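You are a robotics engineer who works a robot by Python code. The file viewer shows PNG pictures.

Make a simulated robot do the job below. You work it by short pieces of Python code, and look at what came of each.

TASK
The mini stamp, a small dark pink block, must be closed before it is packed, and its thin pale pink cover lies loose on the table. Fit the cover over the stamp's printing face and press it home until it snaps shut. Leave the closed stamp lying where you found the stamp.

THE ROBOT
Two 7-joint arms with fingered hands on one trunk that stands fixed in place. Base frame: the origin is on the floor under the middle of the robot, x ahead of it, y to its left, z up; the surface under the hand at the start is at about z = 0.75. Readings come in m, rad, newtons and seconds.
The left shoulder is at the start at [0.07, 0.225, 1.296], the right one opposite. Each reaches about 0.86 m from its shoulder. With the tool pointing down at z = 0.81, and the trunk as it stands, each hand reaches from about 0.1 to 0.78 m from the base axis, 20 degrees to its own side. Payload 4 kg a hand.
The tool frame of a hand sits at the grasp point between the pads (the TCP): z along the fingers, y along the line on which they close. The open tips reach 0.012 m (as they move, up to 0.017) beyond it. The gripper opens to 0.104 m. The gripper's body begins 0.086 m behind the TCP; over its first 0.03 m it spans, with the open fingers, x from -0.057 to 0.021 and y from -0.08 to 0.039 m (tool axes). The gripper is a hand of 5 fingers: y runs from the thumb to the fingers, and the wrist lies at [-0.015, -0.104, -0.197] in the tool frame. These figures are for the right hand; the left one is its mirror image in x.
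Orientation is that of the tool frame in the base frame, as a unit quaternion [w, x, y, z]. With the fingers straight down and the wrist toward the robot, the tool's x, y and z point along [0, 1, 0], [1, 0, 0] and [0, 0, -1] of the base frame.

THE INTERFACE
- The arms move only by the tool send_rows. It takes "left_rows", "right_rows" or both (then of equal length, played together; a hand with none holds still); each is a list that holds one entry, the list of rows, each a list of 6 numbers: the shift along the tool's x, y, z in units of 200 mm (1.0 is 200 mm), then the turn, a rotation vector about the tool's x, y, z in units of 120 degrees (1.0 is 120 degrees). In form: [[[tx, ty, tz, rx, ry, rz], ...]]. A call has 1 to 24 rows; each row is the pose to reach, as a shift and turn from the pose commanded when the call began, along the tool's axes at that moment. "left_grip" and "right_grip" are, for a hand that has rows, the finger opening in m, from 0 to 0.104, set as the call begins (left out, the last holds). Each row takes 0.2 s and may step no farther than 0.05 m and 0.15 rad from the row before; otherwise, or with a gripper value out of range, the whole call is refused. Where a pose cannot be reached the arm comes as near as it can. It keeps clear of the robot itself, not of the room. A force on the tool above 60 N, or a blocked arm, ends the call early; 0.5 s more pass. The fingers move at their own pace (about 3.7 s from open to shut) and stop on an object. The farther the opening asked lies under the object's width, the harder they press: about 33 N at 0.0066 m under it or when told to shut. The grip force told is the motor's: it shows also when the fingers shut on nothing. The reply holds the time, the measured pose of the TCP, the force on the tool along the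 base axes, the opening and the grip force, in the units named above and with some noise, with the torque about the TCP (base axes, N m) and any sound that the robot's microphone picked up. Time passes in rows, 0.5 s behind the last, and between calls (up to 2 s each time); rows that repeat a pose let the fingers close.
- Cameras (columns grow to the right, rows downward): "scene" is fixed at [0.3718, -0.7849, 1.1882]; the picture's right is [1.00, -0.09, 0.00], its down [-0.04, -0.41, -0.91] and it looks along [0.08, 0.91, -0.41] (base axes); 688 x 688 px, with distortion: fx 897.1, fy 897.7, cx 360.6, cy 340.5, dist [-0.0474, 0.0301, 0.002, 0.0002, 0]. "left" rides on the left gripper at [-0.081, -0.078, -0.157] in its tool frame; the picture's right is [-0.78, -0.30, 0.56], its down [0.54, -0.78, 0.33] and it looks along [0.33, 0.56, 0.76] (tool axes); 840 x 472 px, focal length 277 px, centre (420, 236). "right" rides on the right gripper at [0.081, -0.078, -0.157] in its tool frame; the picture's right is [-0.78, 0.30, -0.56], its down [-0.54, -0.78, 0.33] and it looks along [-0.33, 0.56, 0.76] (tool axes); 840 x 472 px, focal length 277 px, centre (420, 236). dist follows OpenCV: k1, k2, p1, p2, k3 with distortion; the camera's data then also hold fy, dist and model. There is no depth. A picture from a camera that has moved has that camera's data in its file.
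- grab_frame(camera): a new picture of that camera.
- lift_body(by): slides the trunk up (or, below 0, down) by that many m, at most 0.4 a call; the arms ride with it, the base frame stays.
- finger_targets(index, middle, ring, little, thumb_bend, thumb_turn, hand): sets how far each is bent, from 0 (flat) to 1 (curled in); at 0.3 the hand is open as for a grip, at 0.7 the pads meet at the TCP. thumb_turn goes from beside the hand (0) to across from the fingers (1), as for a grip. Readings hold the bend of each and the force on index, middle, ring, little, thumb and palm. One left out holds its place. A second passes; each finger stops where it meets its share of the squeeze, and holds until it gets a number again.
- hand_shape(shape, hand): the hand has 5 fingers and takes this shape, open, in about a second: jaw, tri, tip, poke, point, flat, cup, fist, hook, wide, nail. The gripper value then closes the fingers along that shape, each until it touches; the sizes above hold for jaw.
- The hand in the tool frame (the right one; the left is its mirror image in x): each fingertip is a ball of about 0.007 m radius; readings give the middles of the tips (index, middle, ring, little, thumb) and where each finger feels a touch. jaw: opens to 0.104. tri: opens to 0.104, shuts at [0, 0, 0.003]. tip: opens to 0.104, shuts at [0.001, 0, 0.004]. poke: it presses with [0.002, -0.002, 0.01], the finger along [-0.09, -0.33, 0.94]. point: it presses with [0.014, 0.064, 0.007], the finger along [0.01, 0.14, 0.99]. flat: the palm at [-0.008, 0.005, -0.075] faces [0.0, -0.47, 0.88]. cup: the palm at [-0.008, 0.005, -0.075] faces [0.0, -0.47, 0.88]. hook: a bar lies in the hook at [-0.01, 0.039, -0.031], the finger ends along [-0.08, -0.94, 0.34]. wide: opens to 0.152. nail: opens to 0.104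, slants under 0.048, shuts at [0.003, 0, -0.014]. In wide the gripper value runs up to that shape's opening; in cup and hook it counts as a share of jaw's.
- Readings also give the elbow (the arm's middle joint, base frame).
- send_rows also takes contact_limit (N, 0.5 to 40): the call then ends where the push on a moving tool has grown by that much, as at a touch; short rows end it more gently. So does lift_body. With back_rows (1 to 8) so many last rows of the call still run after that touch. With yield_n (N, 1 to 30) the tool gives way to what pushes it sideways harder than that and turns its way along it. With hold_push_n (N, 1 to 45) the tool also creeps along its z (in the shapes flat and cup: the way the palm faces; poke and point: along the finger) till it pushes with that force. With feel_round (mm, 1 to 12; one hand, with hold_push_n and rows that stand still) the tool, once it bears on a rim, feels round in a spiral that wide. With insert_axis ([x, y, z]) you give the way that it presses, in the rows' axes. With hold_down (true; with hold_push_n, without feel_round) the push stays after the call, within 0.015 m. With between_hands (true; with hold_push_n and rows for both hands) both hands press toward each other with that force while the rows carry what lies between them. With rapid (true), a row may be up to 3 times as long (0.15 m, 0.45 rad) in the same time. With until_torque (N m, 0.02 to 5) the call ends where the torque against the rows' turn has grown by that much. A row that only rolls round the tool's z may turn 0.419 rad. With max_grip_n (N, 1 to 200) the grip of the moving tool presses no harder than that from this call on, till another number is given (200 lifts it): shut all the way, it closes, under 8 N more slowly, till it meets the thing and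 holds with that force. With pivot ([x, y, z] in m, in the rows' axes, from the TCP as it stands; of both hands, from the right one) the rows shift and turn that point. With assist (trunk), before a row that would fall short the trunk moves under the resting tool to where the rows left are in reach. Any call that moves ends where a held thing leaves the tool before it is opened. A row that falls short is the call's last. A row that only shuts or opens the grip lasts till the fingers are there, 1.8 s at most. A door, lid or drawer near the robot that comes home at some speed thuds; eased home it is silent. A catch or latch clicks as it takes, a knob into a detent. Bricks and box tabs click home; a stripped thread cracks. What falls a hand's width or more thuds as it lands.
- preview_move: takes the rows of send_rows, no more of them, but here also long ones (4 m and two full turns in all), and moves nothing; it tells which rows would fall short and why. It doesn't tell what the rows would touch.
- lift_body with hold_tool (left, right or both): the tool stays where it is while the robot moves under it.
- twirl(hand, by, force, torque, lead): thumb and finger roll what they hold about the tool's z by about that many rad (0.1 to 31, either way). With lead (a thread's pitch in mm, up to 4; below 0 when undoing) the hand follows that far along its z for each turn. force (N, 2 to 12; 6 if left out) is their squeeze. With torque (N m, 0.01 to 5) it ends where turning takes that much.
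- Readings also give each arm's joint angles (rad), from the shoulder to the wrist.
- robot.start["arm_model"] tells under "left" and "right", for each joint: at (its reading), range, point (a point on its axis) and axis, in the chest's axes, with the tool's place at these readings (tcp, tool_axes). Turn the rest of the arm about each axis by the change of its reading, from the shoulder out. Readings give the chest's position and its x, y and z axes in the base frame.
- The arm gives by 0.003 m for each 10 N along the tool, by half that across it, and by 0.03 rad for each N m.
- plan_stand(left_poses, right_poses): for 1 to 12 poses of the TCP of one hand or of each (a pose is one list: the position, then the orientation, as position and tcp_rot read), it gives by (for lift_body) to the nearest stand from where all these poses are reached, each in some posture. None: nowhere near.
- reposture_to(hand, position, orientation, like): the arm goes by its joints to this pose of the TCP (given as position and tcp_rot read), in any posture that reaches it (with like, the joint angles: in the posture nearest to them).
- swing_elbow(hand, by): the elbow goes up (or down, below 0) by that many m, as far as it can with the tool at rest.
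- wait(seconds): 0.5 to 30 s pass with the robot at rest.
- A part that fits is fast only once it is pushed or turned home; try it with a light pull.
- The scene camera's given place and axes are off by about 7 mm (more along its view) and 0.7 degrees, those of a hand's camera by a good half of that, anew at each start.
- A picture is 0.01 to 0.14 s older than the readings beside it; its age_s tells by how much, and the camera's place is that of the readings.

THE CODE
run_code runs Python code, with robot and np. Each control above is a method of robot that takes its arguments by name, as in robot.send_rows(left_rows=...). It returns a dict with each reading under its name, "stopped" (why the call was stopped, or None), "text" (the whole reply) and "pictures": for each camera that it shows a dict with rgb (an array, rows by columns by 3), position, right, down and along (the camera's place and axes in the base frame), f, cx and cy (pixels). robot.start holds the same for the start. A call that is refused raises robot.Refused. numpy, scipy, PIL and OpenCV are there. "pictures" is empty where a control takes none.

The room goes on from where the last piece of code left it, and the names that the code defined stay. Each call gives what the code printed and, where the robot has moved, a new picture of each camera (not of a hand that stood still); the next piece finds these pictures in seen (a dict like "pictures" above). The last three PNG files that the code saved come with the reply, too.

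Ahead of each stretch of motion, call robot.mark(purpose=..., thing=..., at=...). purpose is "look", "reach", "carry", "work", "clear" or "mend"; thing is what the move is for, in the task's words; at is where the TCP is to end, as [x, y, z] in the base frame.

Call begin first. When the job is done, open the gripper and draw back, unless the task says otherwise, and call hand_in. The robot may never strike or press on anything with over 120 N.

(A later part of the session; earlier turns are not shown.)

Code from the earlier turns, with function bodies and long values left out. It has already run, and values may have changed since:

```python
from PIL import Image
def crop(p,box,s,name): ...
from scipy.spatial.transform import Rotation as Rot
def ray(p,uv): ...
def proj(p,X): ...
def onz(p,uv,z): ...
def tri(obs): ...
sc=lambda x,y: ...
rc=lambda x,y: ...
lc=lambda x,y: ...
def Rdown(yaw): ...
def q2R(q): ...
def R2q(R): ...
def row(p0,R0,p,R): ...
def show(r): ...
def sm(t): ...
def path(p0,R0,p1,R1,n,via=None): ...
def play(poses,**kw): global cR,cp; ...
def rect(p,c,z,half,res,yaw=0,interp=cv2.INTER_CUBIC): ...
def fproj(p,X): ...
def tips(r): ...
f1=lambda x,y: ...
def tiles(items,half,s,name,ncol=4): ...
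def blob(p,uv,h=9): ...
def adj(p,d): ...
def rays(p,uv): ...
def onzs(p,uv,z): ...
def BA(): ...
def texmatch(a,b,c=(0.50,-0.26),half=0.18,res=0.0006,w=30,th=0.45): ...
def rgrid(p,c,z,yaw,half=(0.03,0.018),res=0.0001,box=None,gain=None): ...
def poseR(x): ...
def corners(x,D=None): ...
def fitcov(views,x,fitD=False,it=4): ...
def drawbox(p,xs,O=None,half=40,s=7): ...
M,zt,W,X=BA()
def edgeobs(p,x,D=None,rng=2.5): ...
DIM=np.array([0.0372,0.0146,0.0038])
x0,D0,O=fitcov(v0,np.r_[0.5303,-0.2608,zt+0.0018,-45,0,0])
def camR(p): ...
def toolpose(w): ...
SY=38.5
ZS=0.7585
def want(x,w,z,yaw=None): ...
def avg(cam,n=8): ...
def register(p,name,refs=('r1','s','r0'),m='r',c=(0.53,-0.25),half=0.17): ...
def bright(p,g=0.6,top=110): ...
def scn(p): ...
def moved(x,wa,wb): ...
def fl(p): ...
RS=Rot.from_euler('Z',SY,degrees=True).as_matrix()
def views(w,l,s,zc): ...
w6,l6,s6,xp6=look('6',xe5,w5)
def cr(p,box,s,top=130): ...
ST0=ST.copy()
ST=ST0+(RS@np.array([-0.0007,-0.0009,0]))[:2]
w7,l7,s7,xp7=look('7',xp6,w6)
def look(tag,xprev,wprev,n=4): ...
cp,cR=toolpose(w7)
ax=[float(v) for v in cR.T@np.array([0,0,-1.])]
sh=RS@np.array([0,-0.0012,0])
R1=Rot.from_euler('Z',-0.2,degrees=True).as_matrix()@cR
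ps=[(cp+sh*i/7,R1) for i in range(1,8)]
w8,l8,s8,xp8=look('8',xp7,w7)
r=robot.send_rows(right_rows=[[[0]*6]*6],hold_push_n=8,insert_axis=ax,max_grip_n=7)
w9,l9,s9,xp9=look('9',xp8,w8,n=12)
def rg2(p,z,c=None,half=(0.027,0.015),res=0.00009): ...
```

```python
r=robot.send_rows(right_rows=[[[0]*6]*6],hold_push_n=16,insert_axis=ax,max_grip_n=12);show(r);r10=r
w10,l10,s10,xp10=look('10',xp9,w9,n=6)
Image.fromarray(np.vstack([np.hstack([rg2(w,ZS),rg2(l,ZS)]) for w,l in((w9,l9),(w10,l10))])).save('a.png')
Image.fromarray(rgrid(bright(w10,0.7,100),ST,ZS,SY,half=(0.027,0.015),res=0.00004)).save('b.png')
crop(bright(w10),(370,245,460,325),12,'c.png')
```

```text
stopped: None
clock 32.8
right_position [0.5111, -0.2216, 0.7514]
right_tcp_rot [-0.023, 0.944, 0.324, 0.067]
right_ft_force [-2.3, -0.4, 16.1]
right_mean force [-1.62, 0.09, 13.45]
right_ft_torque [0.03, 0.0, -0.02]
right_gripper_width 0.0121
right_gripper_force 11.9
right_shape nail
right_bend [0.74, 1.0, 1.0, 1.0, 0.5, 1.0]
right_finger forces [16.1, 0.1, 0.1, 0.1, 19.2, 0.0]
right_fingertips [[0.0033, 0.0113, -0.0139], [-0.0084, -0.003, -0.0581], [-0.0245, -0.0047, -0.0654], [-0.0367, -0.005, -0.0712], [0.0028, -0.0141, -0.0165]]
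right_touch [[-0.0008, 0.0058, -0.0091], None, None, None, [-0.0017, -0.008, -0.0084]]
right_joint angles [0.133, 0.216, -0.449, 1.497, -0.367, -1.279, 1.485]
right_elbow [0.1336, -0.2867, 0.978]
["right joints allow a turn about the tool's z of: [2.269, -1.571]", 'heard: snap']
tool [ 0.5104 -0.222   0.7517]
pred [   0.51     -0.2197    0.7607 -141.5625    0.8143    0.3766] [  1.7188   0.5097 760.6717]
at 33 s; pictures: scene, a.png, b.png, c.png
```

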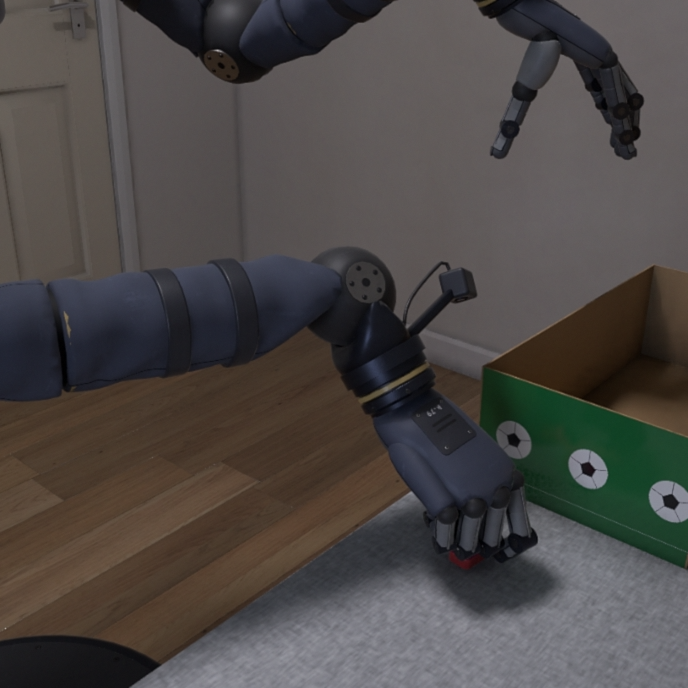

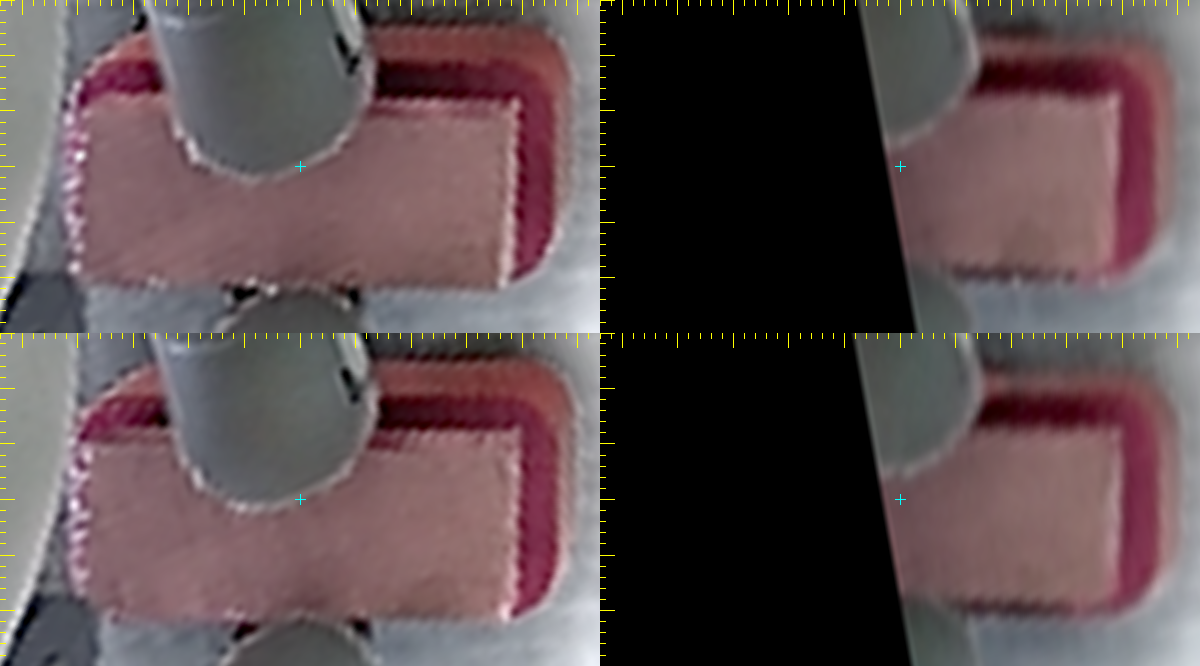

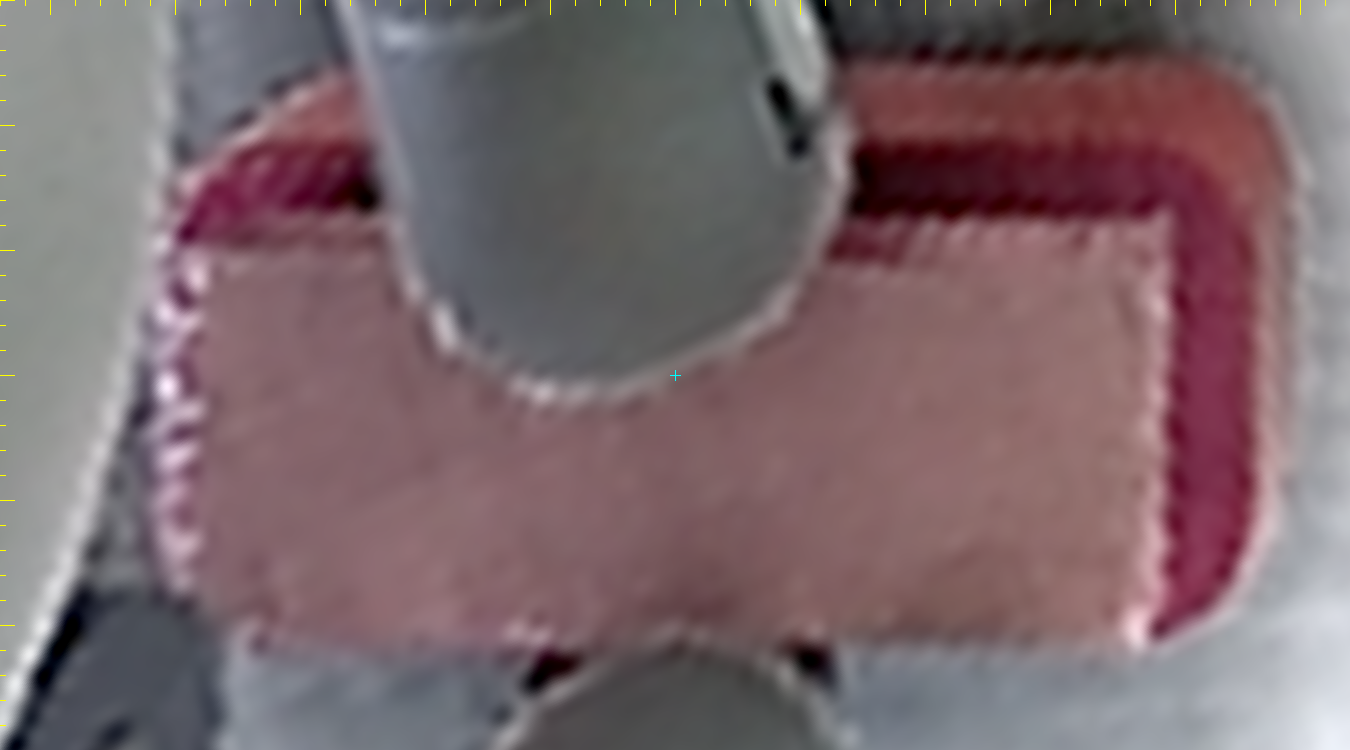

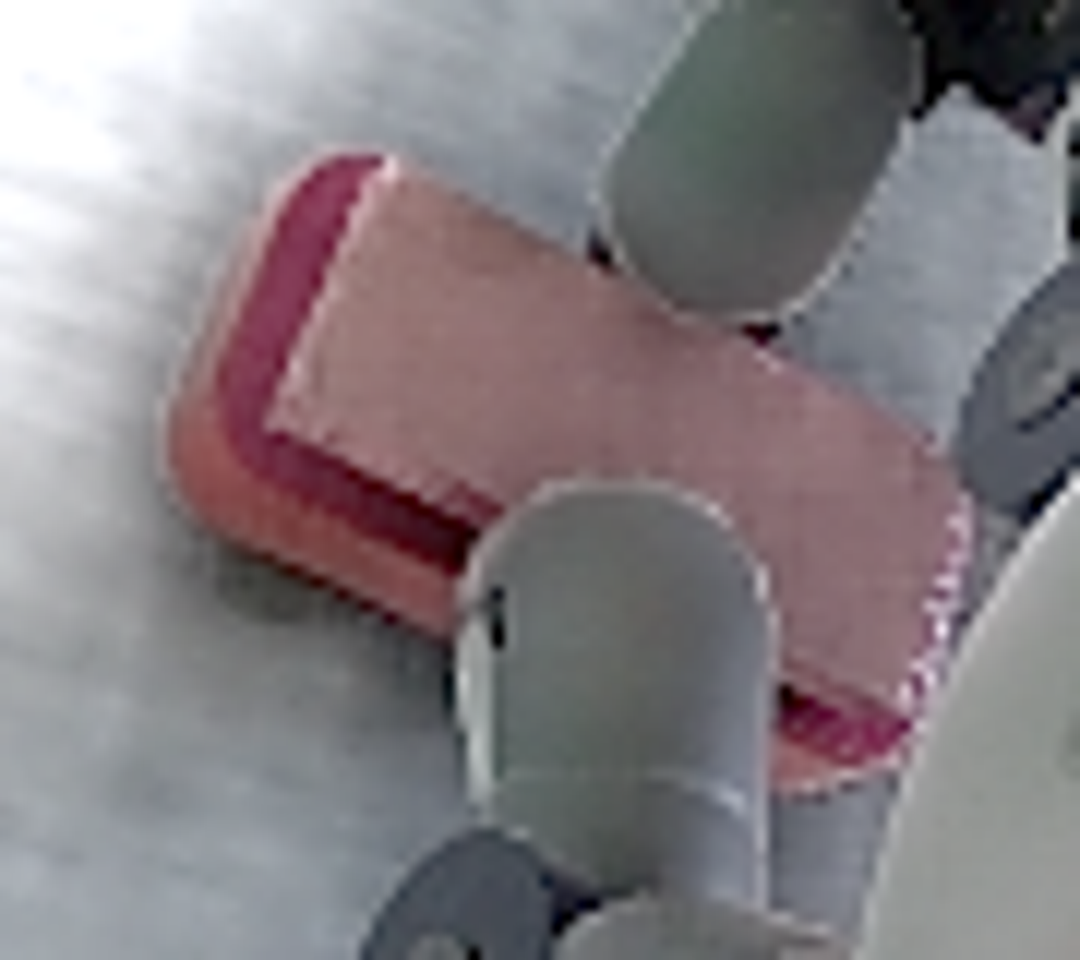

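```python
cp,cR=toolpose(w10)
robot.mark(purpose='work',thing='cover',at=[float(cp[0]),float(cp[1]),float(cp[2]+0.007)])
ps=[(cp+[0,0,d],cR) for d in (0.002,0.0045,0.007,0.009)]
r=play(ps,max_grip_n=6);show(r);r11=r
s11=scn(avg('scene',3)[0])
Image.fromarray(np.hstack([cr(p,(435,520,495,580),10) for p in (s10,s11)])).save('a.png')
p_=avg('right',3)[0];crop(bright(p_),(370,245,460,325),12,'c.png')
```

```text
stopped: None
clock 33.7
right_position [0.5107, -0.2226, 0.7519]
right_tcp_rot [-0.025, 0.944, 0.323, 0.062]
right_ft_force [0.7, 0.4, 3.4]
right_ft_torque [0.02, 0.04, 0.02]
right_gripper_width 0.011
right_gripper_force 5.9
right_shape nail
right_bend [0.74, 1.0, 1.0, 1.0, 0.5, 1.0]
right_finger forces [6.1, 0.0, 0.1, 0.0, 8.0, 0.1]
right_fingertips [[0.003, 0.0122, -0.0134], [-0.0084, -0.003, -0.0581], [-0.0245, -0.0047, -0.0654], [-0.0367, -0.005, -0.0712], [0.002, -0.0145, -0.0145]]
right_touch [[-0.0003, 0.0059, -0.0091], None, None, None, [0.0, -0.0092, -0.0089]]
right_joint angles [0.131, 0.218, -0.445, 1.508, -0.361, -1.293, 1.475]
right_elbow [0.129, -0.289, 0.9762]
["right joints allow a turn about the tool's z of: [2.269, -1.571]"]
at 34 s; pictures: scene, a.png, c.png
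```

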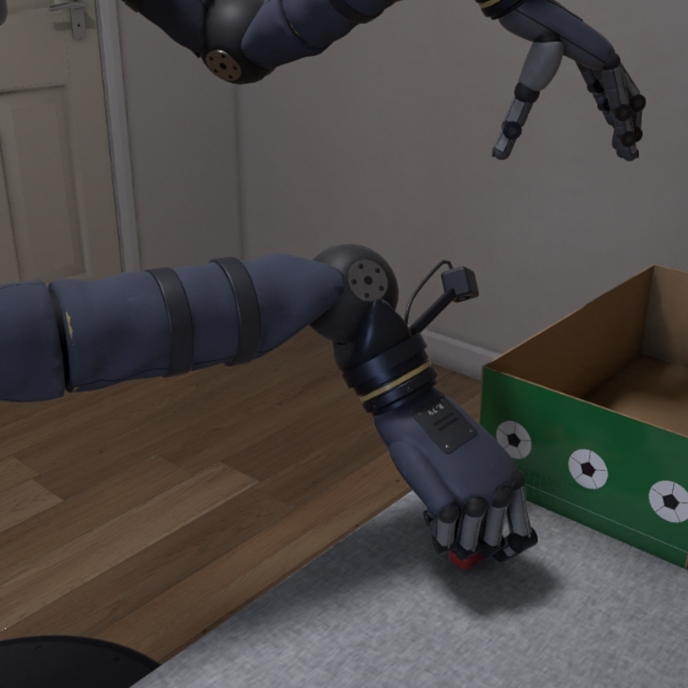

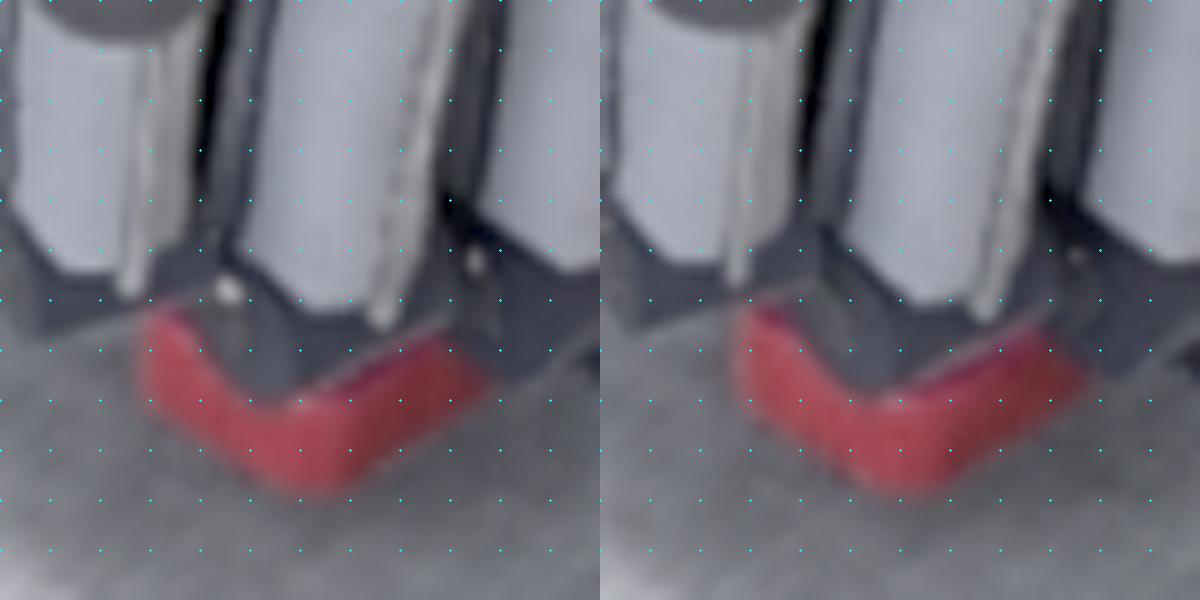

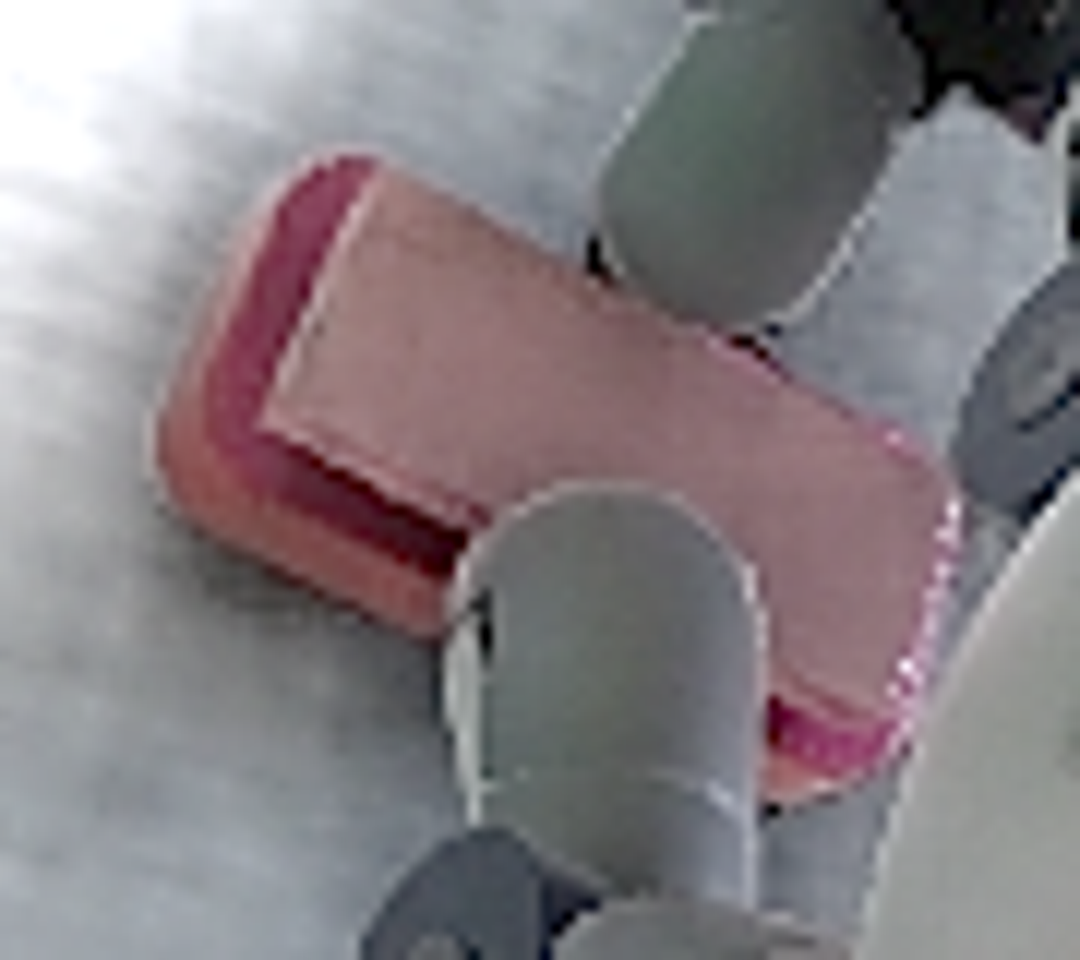

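```python
cp=np.array(r11['right_position'])
ps=[(cp+[0,0,d],cR) for d in (0.002,0.005,0.0075)]
r=play(ps);show(r);r12=r
s12=scn(avg('scene',3)[0])
Image.fromarray(np.hstack([cr(p,(435,520,495,580),10) for p in (s11,s12)])).save('a.png')
p_=avg('right',3)[0];crop(bright(p_),(370,245,460,325),12,'c.png')
```

```text
stopped: None
clock 34.8
right_position [0.5103, -0.2221, 0.7601]
right_tcp_rot [-0.025, 0.945, 0.322, 0.061]
right_ft_force [0.4, 0.3, 0.2]
right_ft_torque [-0.01, -0.02, 0.0]
right_gripper_width 0.0099
right_gripper_force 6.2
right_shape nail
right_bend [0.74, 1.0, 1.0, 1.0, 0.5, 1.0]
right_finger forces [4.6, 0.0, 0.0, 0.0, 5.1, 0.1]
right_fingertips [[0.0046, 0.0115, -0.0137], [-0.0084, -0.003, -0.0581], [-0.0245, -0.0047, -0.0654], [-0.0367, -0.005, -0.0712], [0.0029, -0.0149, -0.0135]]
right_touch [[-0.0012, 0.0048, -0.0098], None, None, None, [-0.0005, -0.0091, -0.0078]]
right_joint angles [0.131, 0.218, -0.442, 1.534, -0.358, -1.316, 1.463]
right_elbow [0.129, -0.289, 0.9762]
["right joints allow a turn about the tool's z of: [2.269, -1.571]"]
at 35 s; pictures: scene, right, a.png, c.png
```

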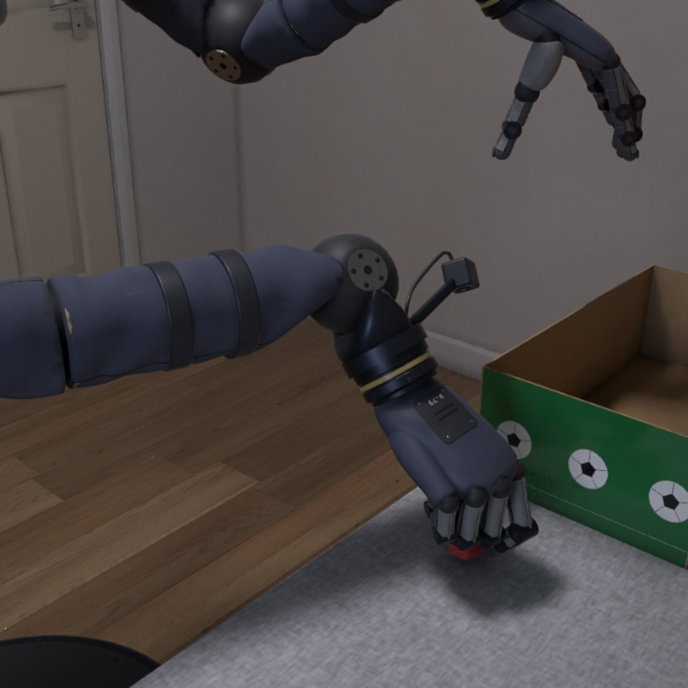

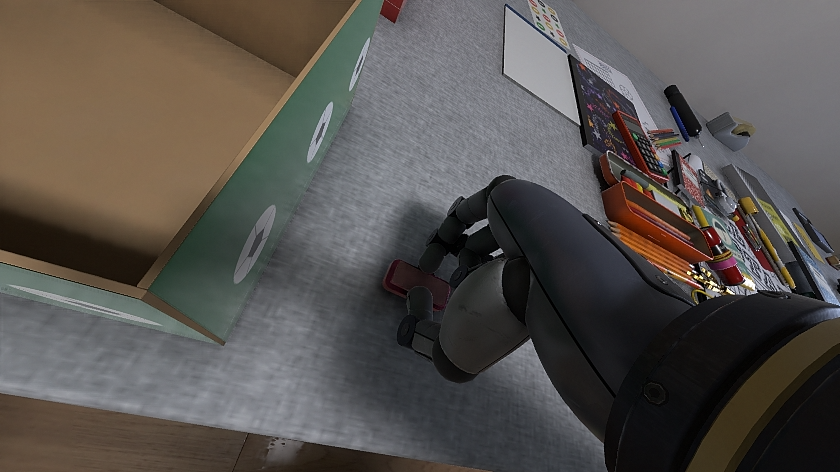

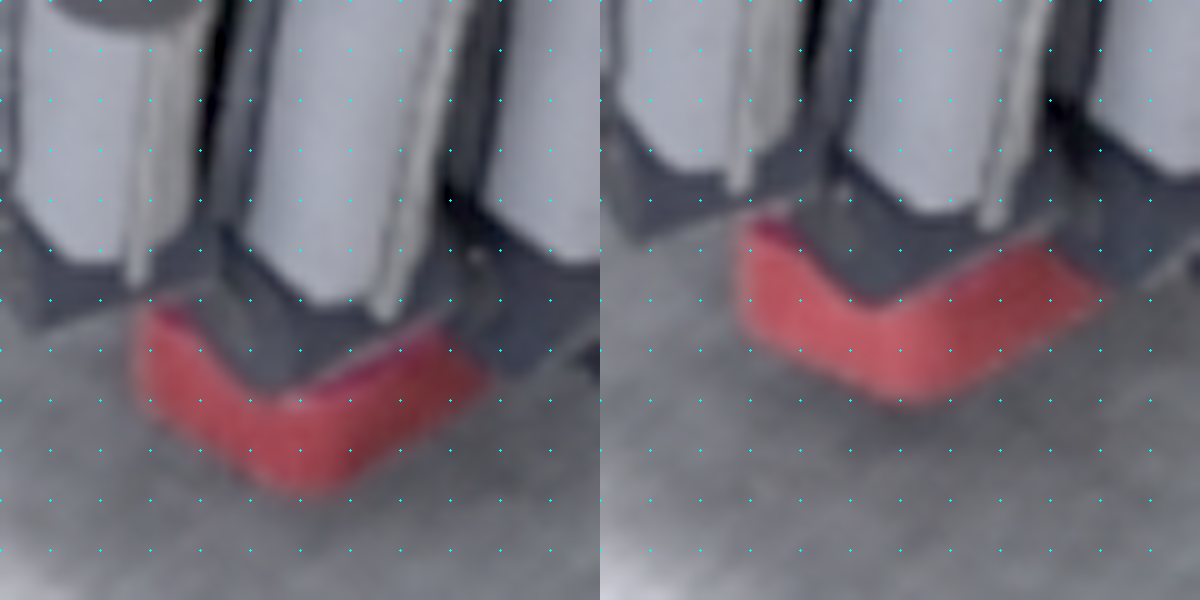

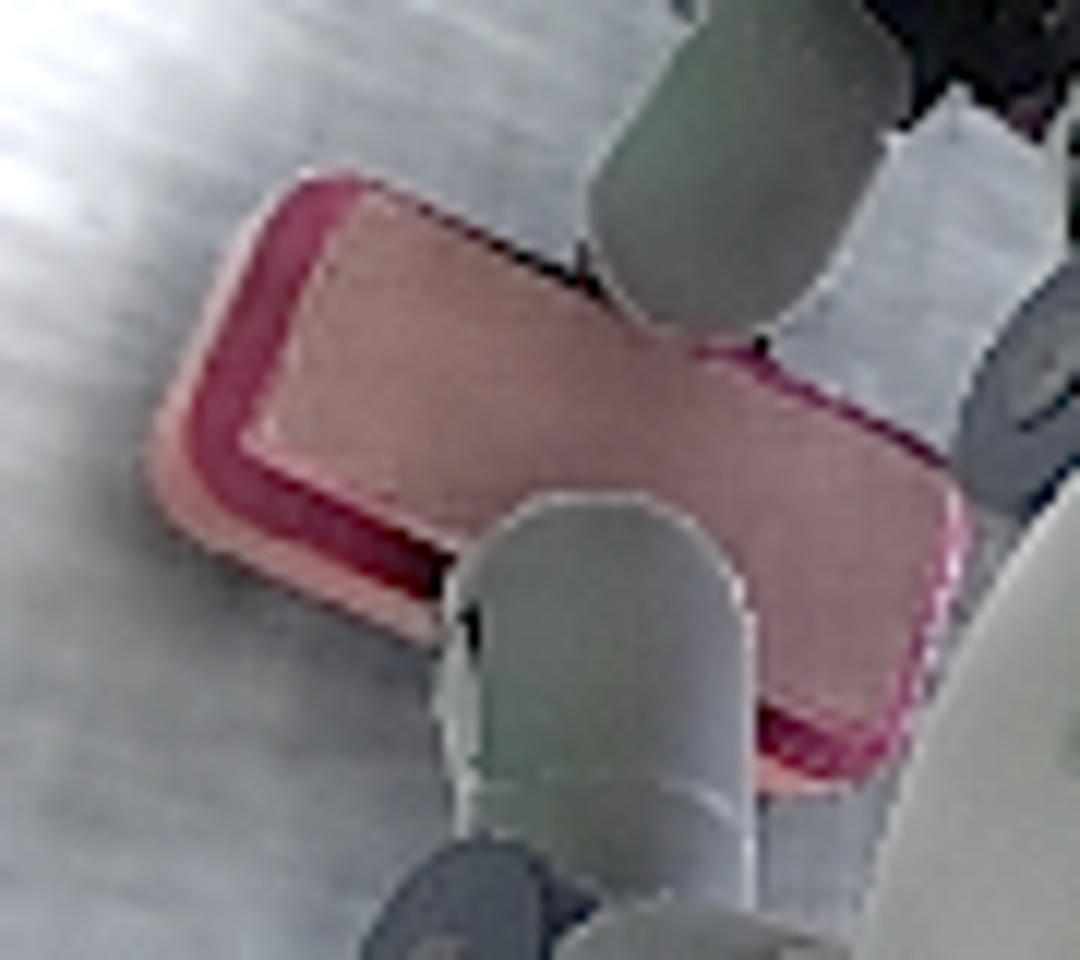

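```python
cp=np.array(r12['right_position'])
robot.mark(purpose='carry',thing='closed stamp',at=[float(cp[0]-0.0007),float(cp[1]),0.7525])
ps=[(cp+[-0.0007,0,-d],cR) for d in (0.002,0.004,0.0058,0.007,0.008)]
r=play(ps,contact_limit=2.5);show(r)
if r['right_ft_force'][2]>0.8 or r['right_position'][2]<0.7538:
    cp=np.array(r['right_position'])
    end=[0.42,-0.27,0.88]
    robot.mark(purpose='clear',thing='closed stamp',at=end)
    r=play([(cp,cR)],right_grip=0.032);show(r)
    if r['right_gripper_width']>0.022:
        r=play(path(cp,cR,end,Rdown(-25),12,via=[cp[0],cp[1],0.85]),right_grip=0.06);show(r)
sF=scn(avg('scene',6)[0])
crop(sF,(435,515,515,580),13,'a.png')
```

```text
stopped: stopped in row 5 (right hand): the force on the tool changed by as much as was asked; the commanded pose now lies on the row's line, as far along as the tool got
clock 36.4
right_position [0.5093, -0.2232, 0.7549]
right_tcp_rot [-0.025, 0.945, 0.322, 0.061]
right_ft_force [-1.0, -0.3, 0.7]
right_ft_torque [0.0, 0.0, 0.01]
right_gripper_width 0.0099
right_gripper_force 6.4
right_shape nail
right_bend [0.74, 1.0, 1.0, 1.0, 0.5, 1.0]
right_finger forces [5.2, 0.0, 0.1, 0.0, 6.5, 0.0]
right_fingertips [[0.0046, 0.0115, -0.0137], [-0.0084, -0.003, -0.0581], [-0.0245, -0.0047, -0.0654], [-0.0367, -0.005, -0.0712], [0.002, -0.0145, -0.0153]]
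right_touch [[0.0006, 0.0063, -0.0072], None, None, None, [0.0008, -0.0094, -0.0075]]
right_joint angles [0.127, 0.216, -0.442, 1.517, -0.363, -1.299, 1.47]
right_elbow [0.1288, -0.2856, 0.9792]
["right joints allow a turn about the tool's z of: [2.269, -1.571]", "stopped in row 5 (right hand): the force on the tool changed by as much as was asked; the commanded pose now lies on the row's line, as far along as the tool got"]
at 36 s; pictures: scene, right, a.png
```

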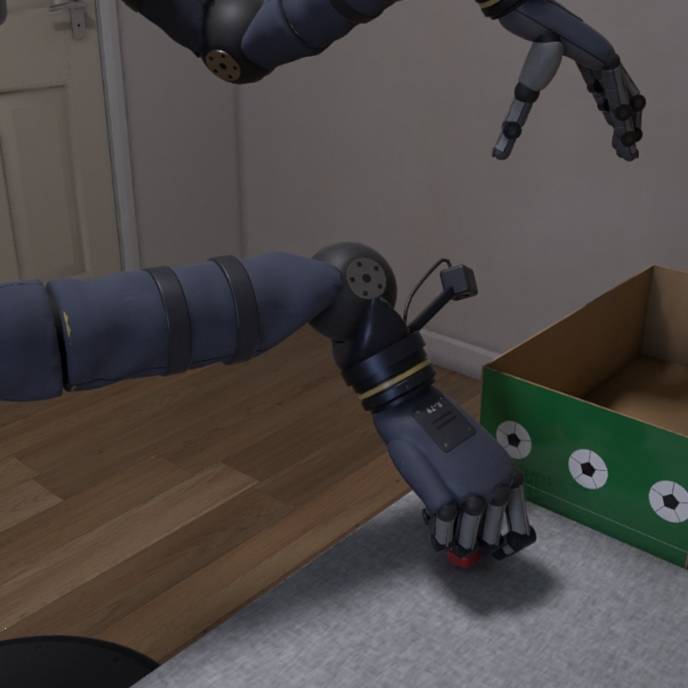

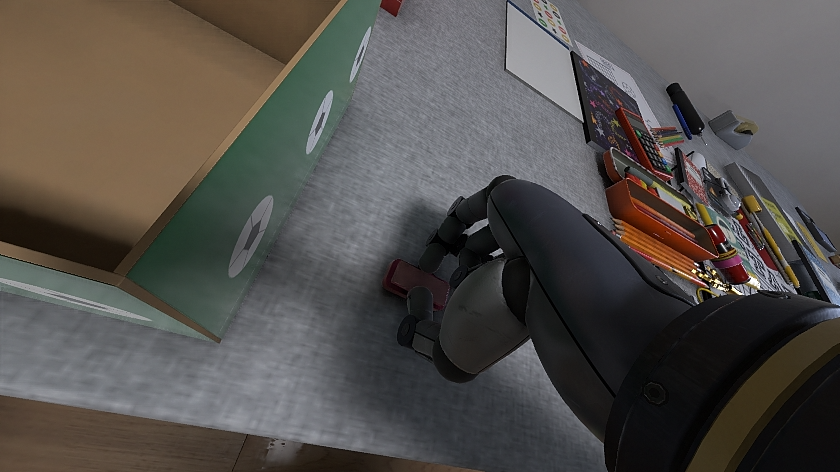

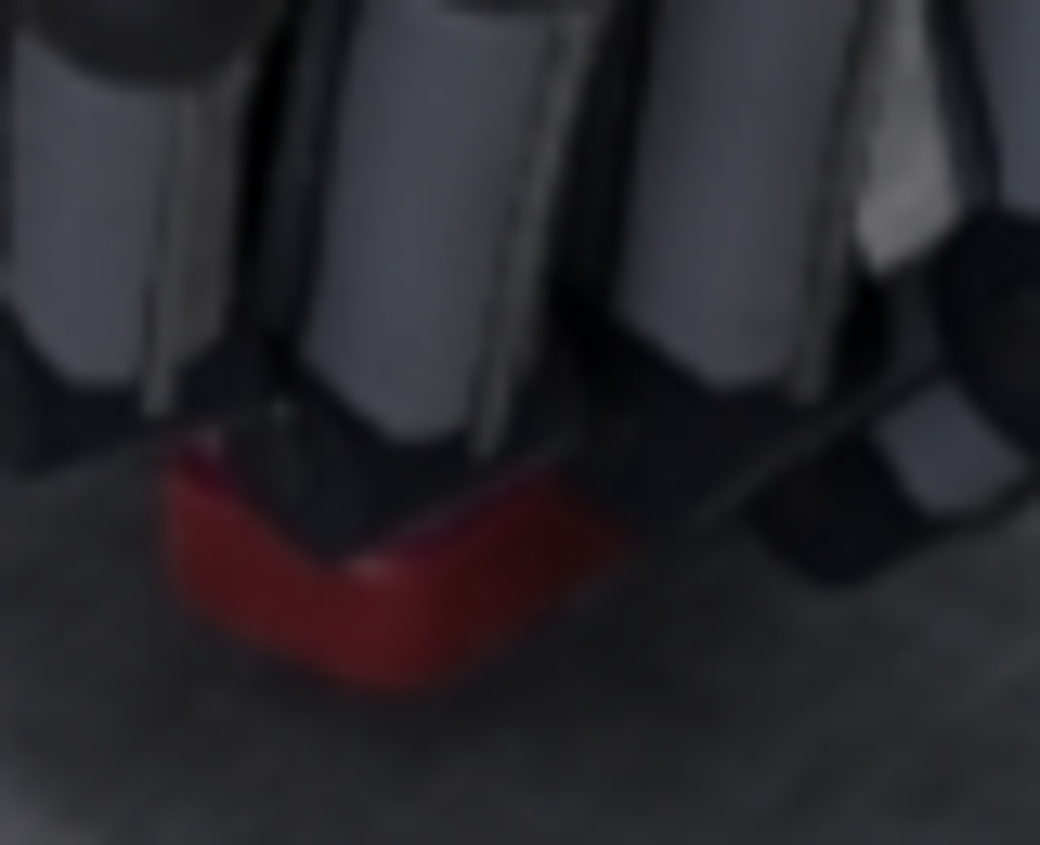

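```python
cp=np.array(r['right_position'])
end=[0.42,-0.27,0.88]
robot.mark(purpose='clear',thing='closed stamp',at=end)
r=play([(cp,cR)],right_grip=0.032);show(r)
if r['right_gripper_width']>0.022:
    r=play(path(cp,cR,end,Rdown(-25),12,via=[cp[0],cp[1],0.85]),right_grip=0.07);show(r)
sF=scn(avg('scene',6)[0])
crop(sF,(435,515,515,580),13,'a.png')
```

```text
stopped: None
clock 37.9
right_position [0.5109, -0.2217, 0.7555]
right_tcp_rot [-0.025, 0.945, 0.322, 0.061]
right_ft_force [0.7, 0.1, -0.2]
right_mean force [-0.17, -0.1, 0.07]
right_ft_torque [0.02, 0.01, 0.05]
right_gripper_width 0.0317
right_gripper_force 0.1
right_shape nail
right_bend [0.7, 0.93, 0.95, 0.97, 0.5, 1.0]
right_finger forces [0.0, 0.1, 0.0, 0.0, 0.0, 0.0]
right_fingertips [[0.0019, 0.0233, -0.0134], [-0.0085, -0.0037, -0.0482], [-0.0251, -0.0076, -0.0561], [-0.0367, -0.0079, -0.0616], [0.0028, -0.0237, -0.0147]]
right_joint angles [0.127, 0.215, -0.443, 1.515, -0.365, -1.3, 1.471]
right_elbow [0.1273, -0.2897, 0.9777]
["right joints allow a turn about the tool's z of: [2.269, -1.571]"]
stopped: None
clock 40.7
right_position [0.4214, -0.2698, 0.8809]
right_tcp_rot [-0.003, 0.843, 0.539, -0.005]
right_ft_force [-0.4, -0.6, 0.1]
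right_ft_torque [0.02, -0.04, -0.03]
right_gripper_width 0.0702
right_gripper_force 0.2
right_shape nail
right_bend [0.44, 0.93, 0.95, 0.96, 0.44, 1.0]
right_finger forces [0.1, 0.0, 0.0, 0.0, 0.1, 0.0]
right_fingertips [[-0.0002, 0.0416, 0.0027], [-0.0087, -0.0038, -0.0472], [-0.0251, -0.0076, -0.0561], [-0.0354, -0.0082, -0.0615], [-0.0001, -0.0428, 0.0015]]
right_joint angles [-0.079, 0.604, -0.354, 2.176, 0.002, -1.484, 1.0]
right_elbow [0.0677, -0.4076, 1.0197]
["right joints allow a turn about the tool's z of: [1.222, -4.363]"]
at 41 s; pictures: scene, right, a.png
```

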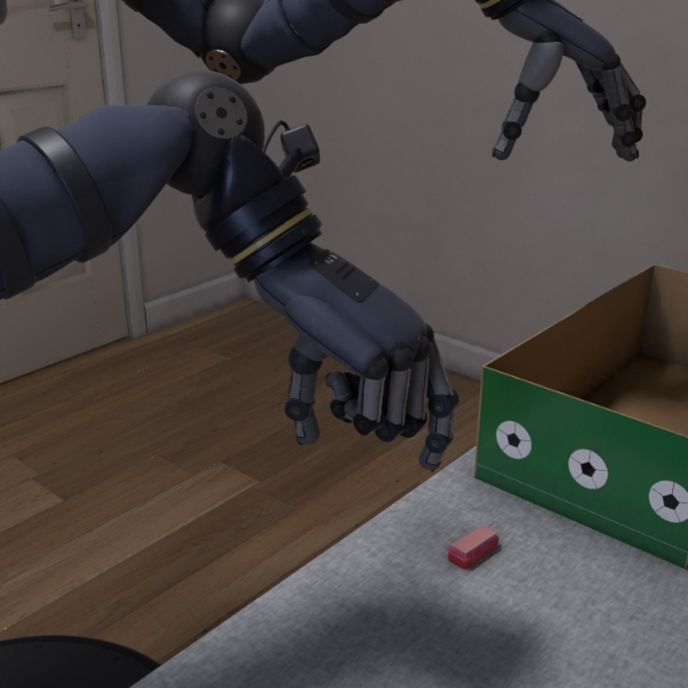

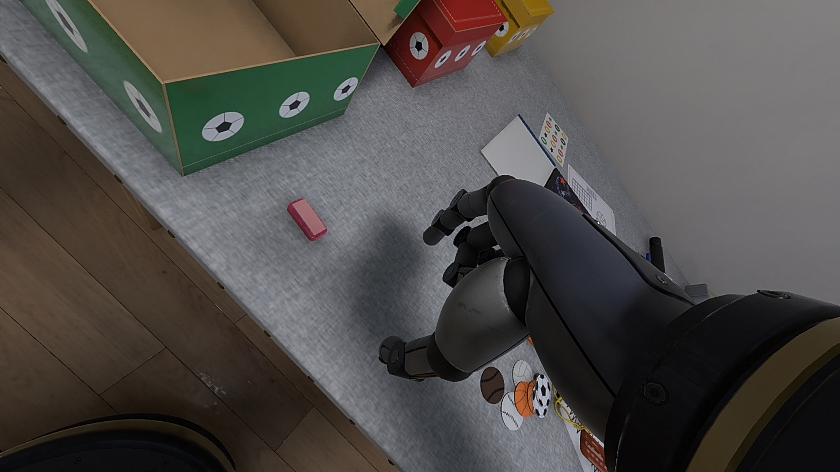

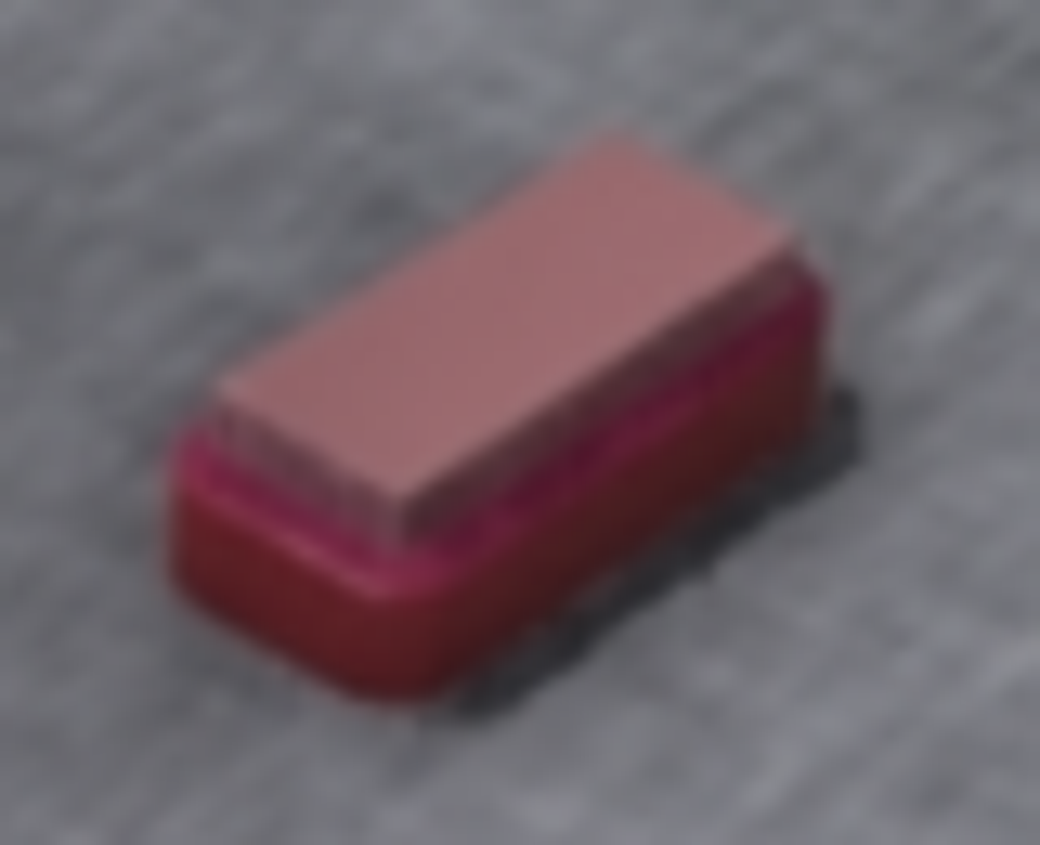

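```python
wF,lF,sF,_=look('F',xp10,w10,n=6)
xF,_,O=fitcov([(sF,[]),(wF,[]),(lF,[(845,345,22)])],np.r_[0.509,-0.2215,0.761,SY,0,0],it=6)
print('shift mm',(xF[:2]-ST0)*1000,'rise of cover over its table height mm',(xF[2]-x0[2])*1000,'shoulder',(ZS-zt)*1000)
Image.fromarray(np.hstack([drawbox(p,[(xF,DIM)],O[i],half=35,s=8) for i,p in enumerate((sF,wF))])).save('a.png')
Image.fromarray(np.vstack([rgrid(p,xF[:2],ZS,xF[3],box=[(0.0372,0.0147),(0.044,0.0205)]) for p in (sF,wF,lF)])).save('b.png')
```

```text
tool [ 0.4204 -0.2698  0.8811]
pred [   0.4197   -0.2668    0.8898 -114.1547   -7.6415   -0.328 ] [-98.3071  19.8922 889.7987]
fit [ 0.509  -0.2218  0.7621 39.1847  0.3955  0.9467] [0.0372 0.0146 0.0038] rms 0.4201173690318793 [89, 67, 40] sd [0.0001 0.0001 0.0001 0.2744 0.2733 0.7003]
shift mm [ 0.0351 -1.8209] rise of cover over its table height mm 9.870822705275394 shoulder 8.743925949036058
at 41 s; pictures: a.png, b.png
```

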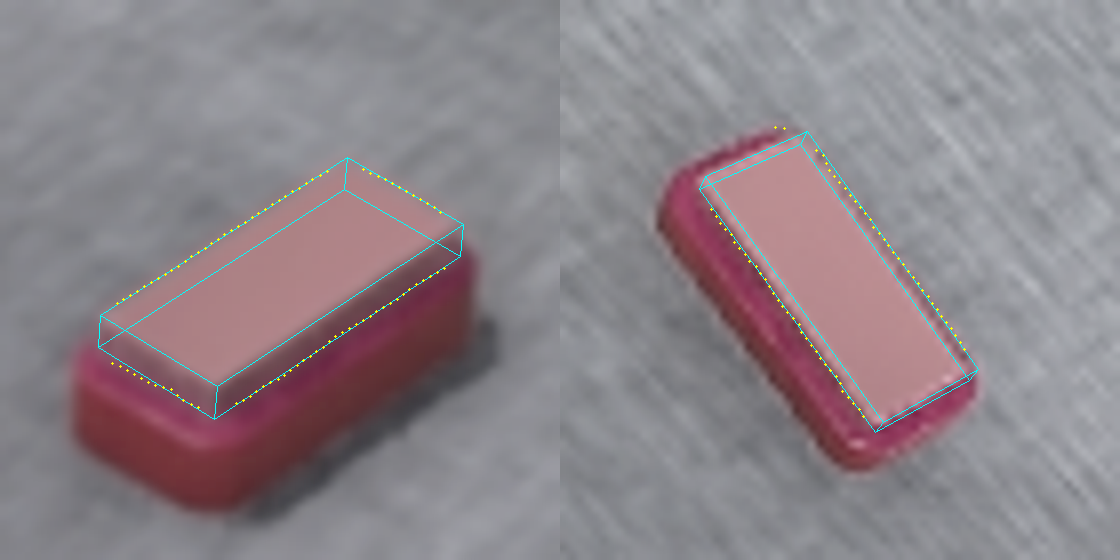

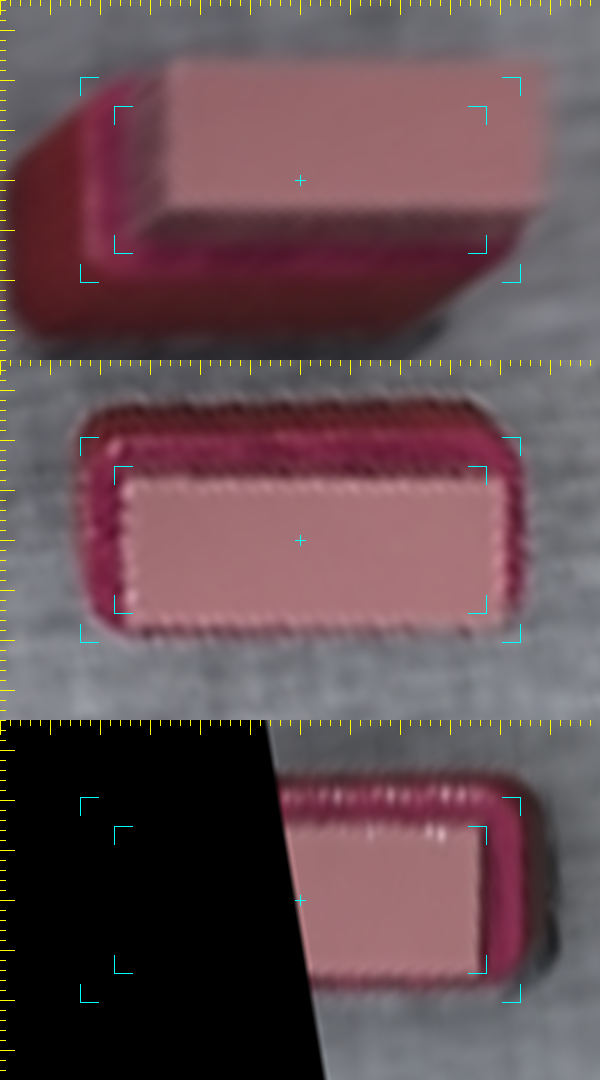

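```python
a=[rgrid(W[v],x0[:2],0.7537,-45.2,box=[(0.0372,0.0147)]) for v in('s','r0','r1')]
b=[rgrid(p,xF[:2]+(RS@np.array([0.0003,0.0005,0]))[:2],0.7633,39.4,box=[(0.0372,0.0147)]) for p in (sF,wF,lF)]
Image.fromarray(np.hstack([np.vstack(a),np.vstack(b)])).save('a.png')
Image.fromarray(np.hstack([cr(p,(442,520,504,574),10,top=190) for p in (W['s'],sF)])).save('b.png')
b=[rgrid(W[v],ST0,z,SY,box=[(0.0335,0.0117),(0.044,0.0205)],gain=(20,1.4)) for z in(0.7590,0.7597) for v in('s','r2','l')]
Image.fromarray(np.hstack([np.vstack(b[:3]),np.vstack(b[3:])])).save('c.png')
```

```text
at 41 s; pictures: a.png, b.png, c.png
```

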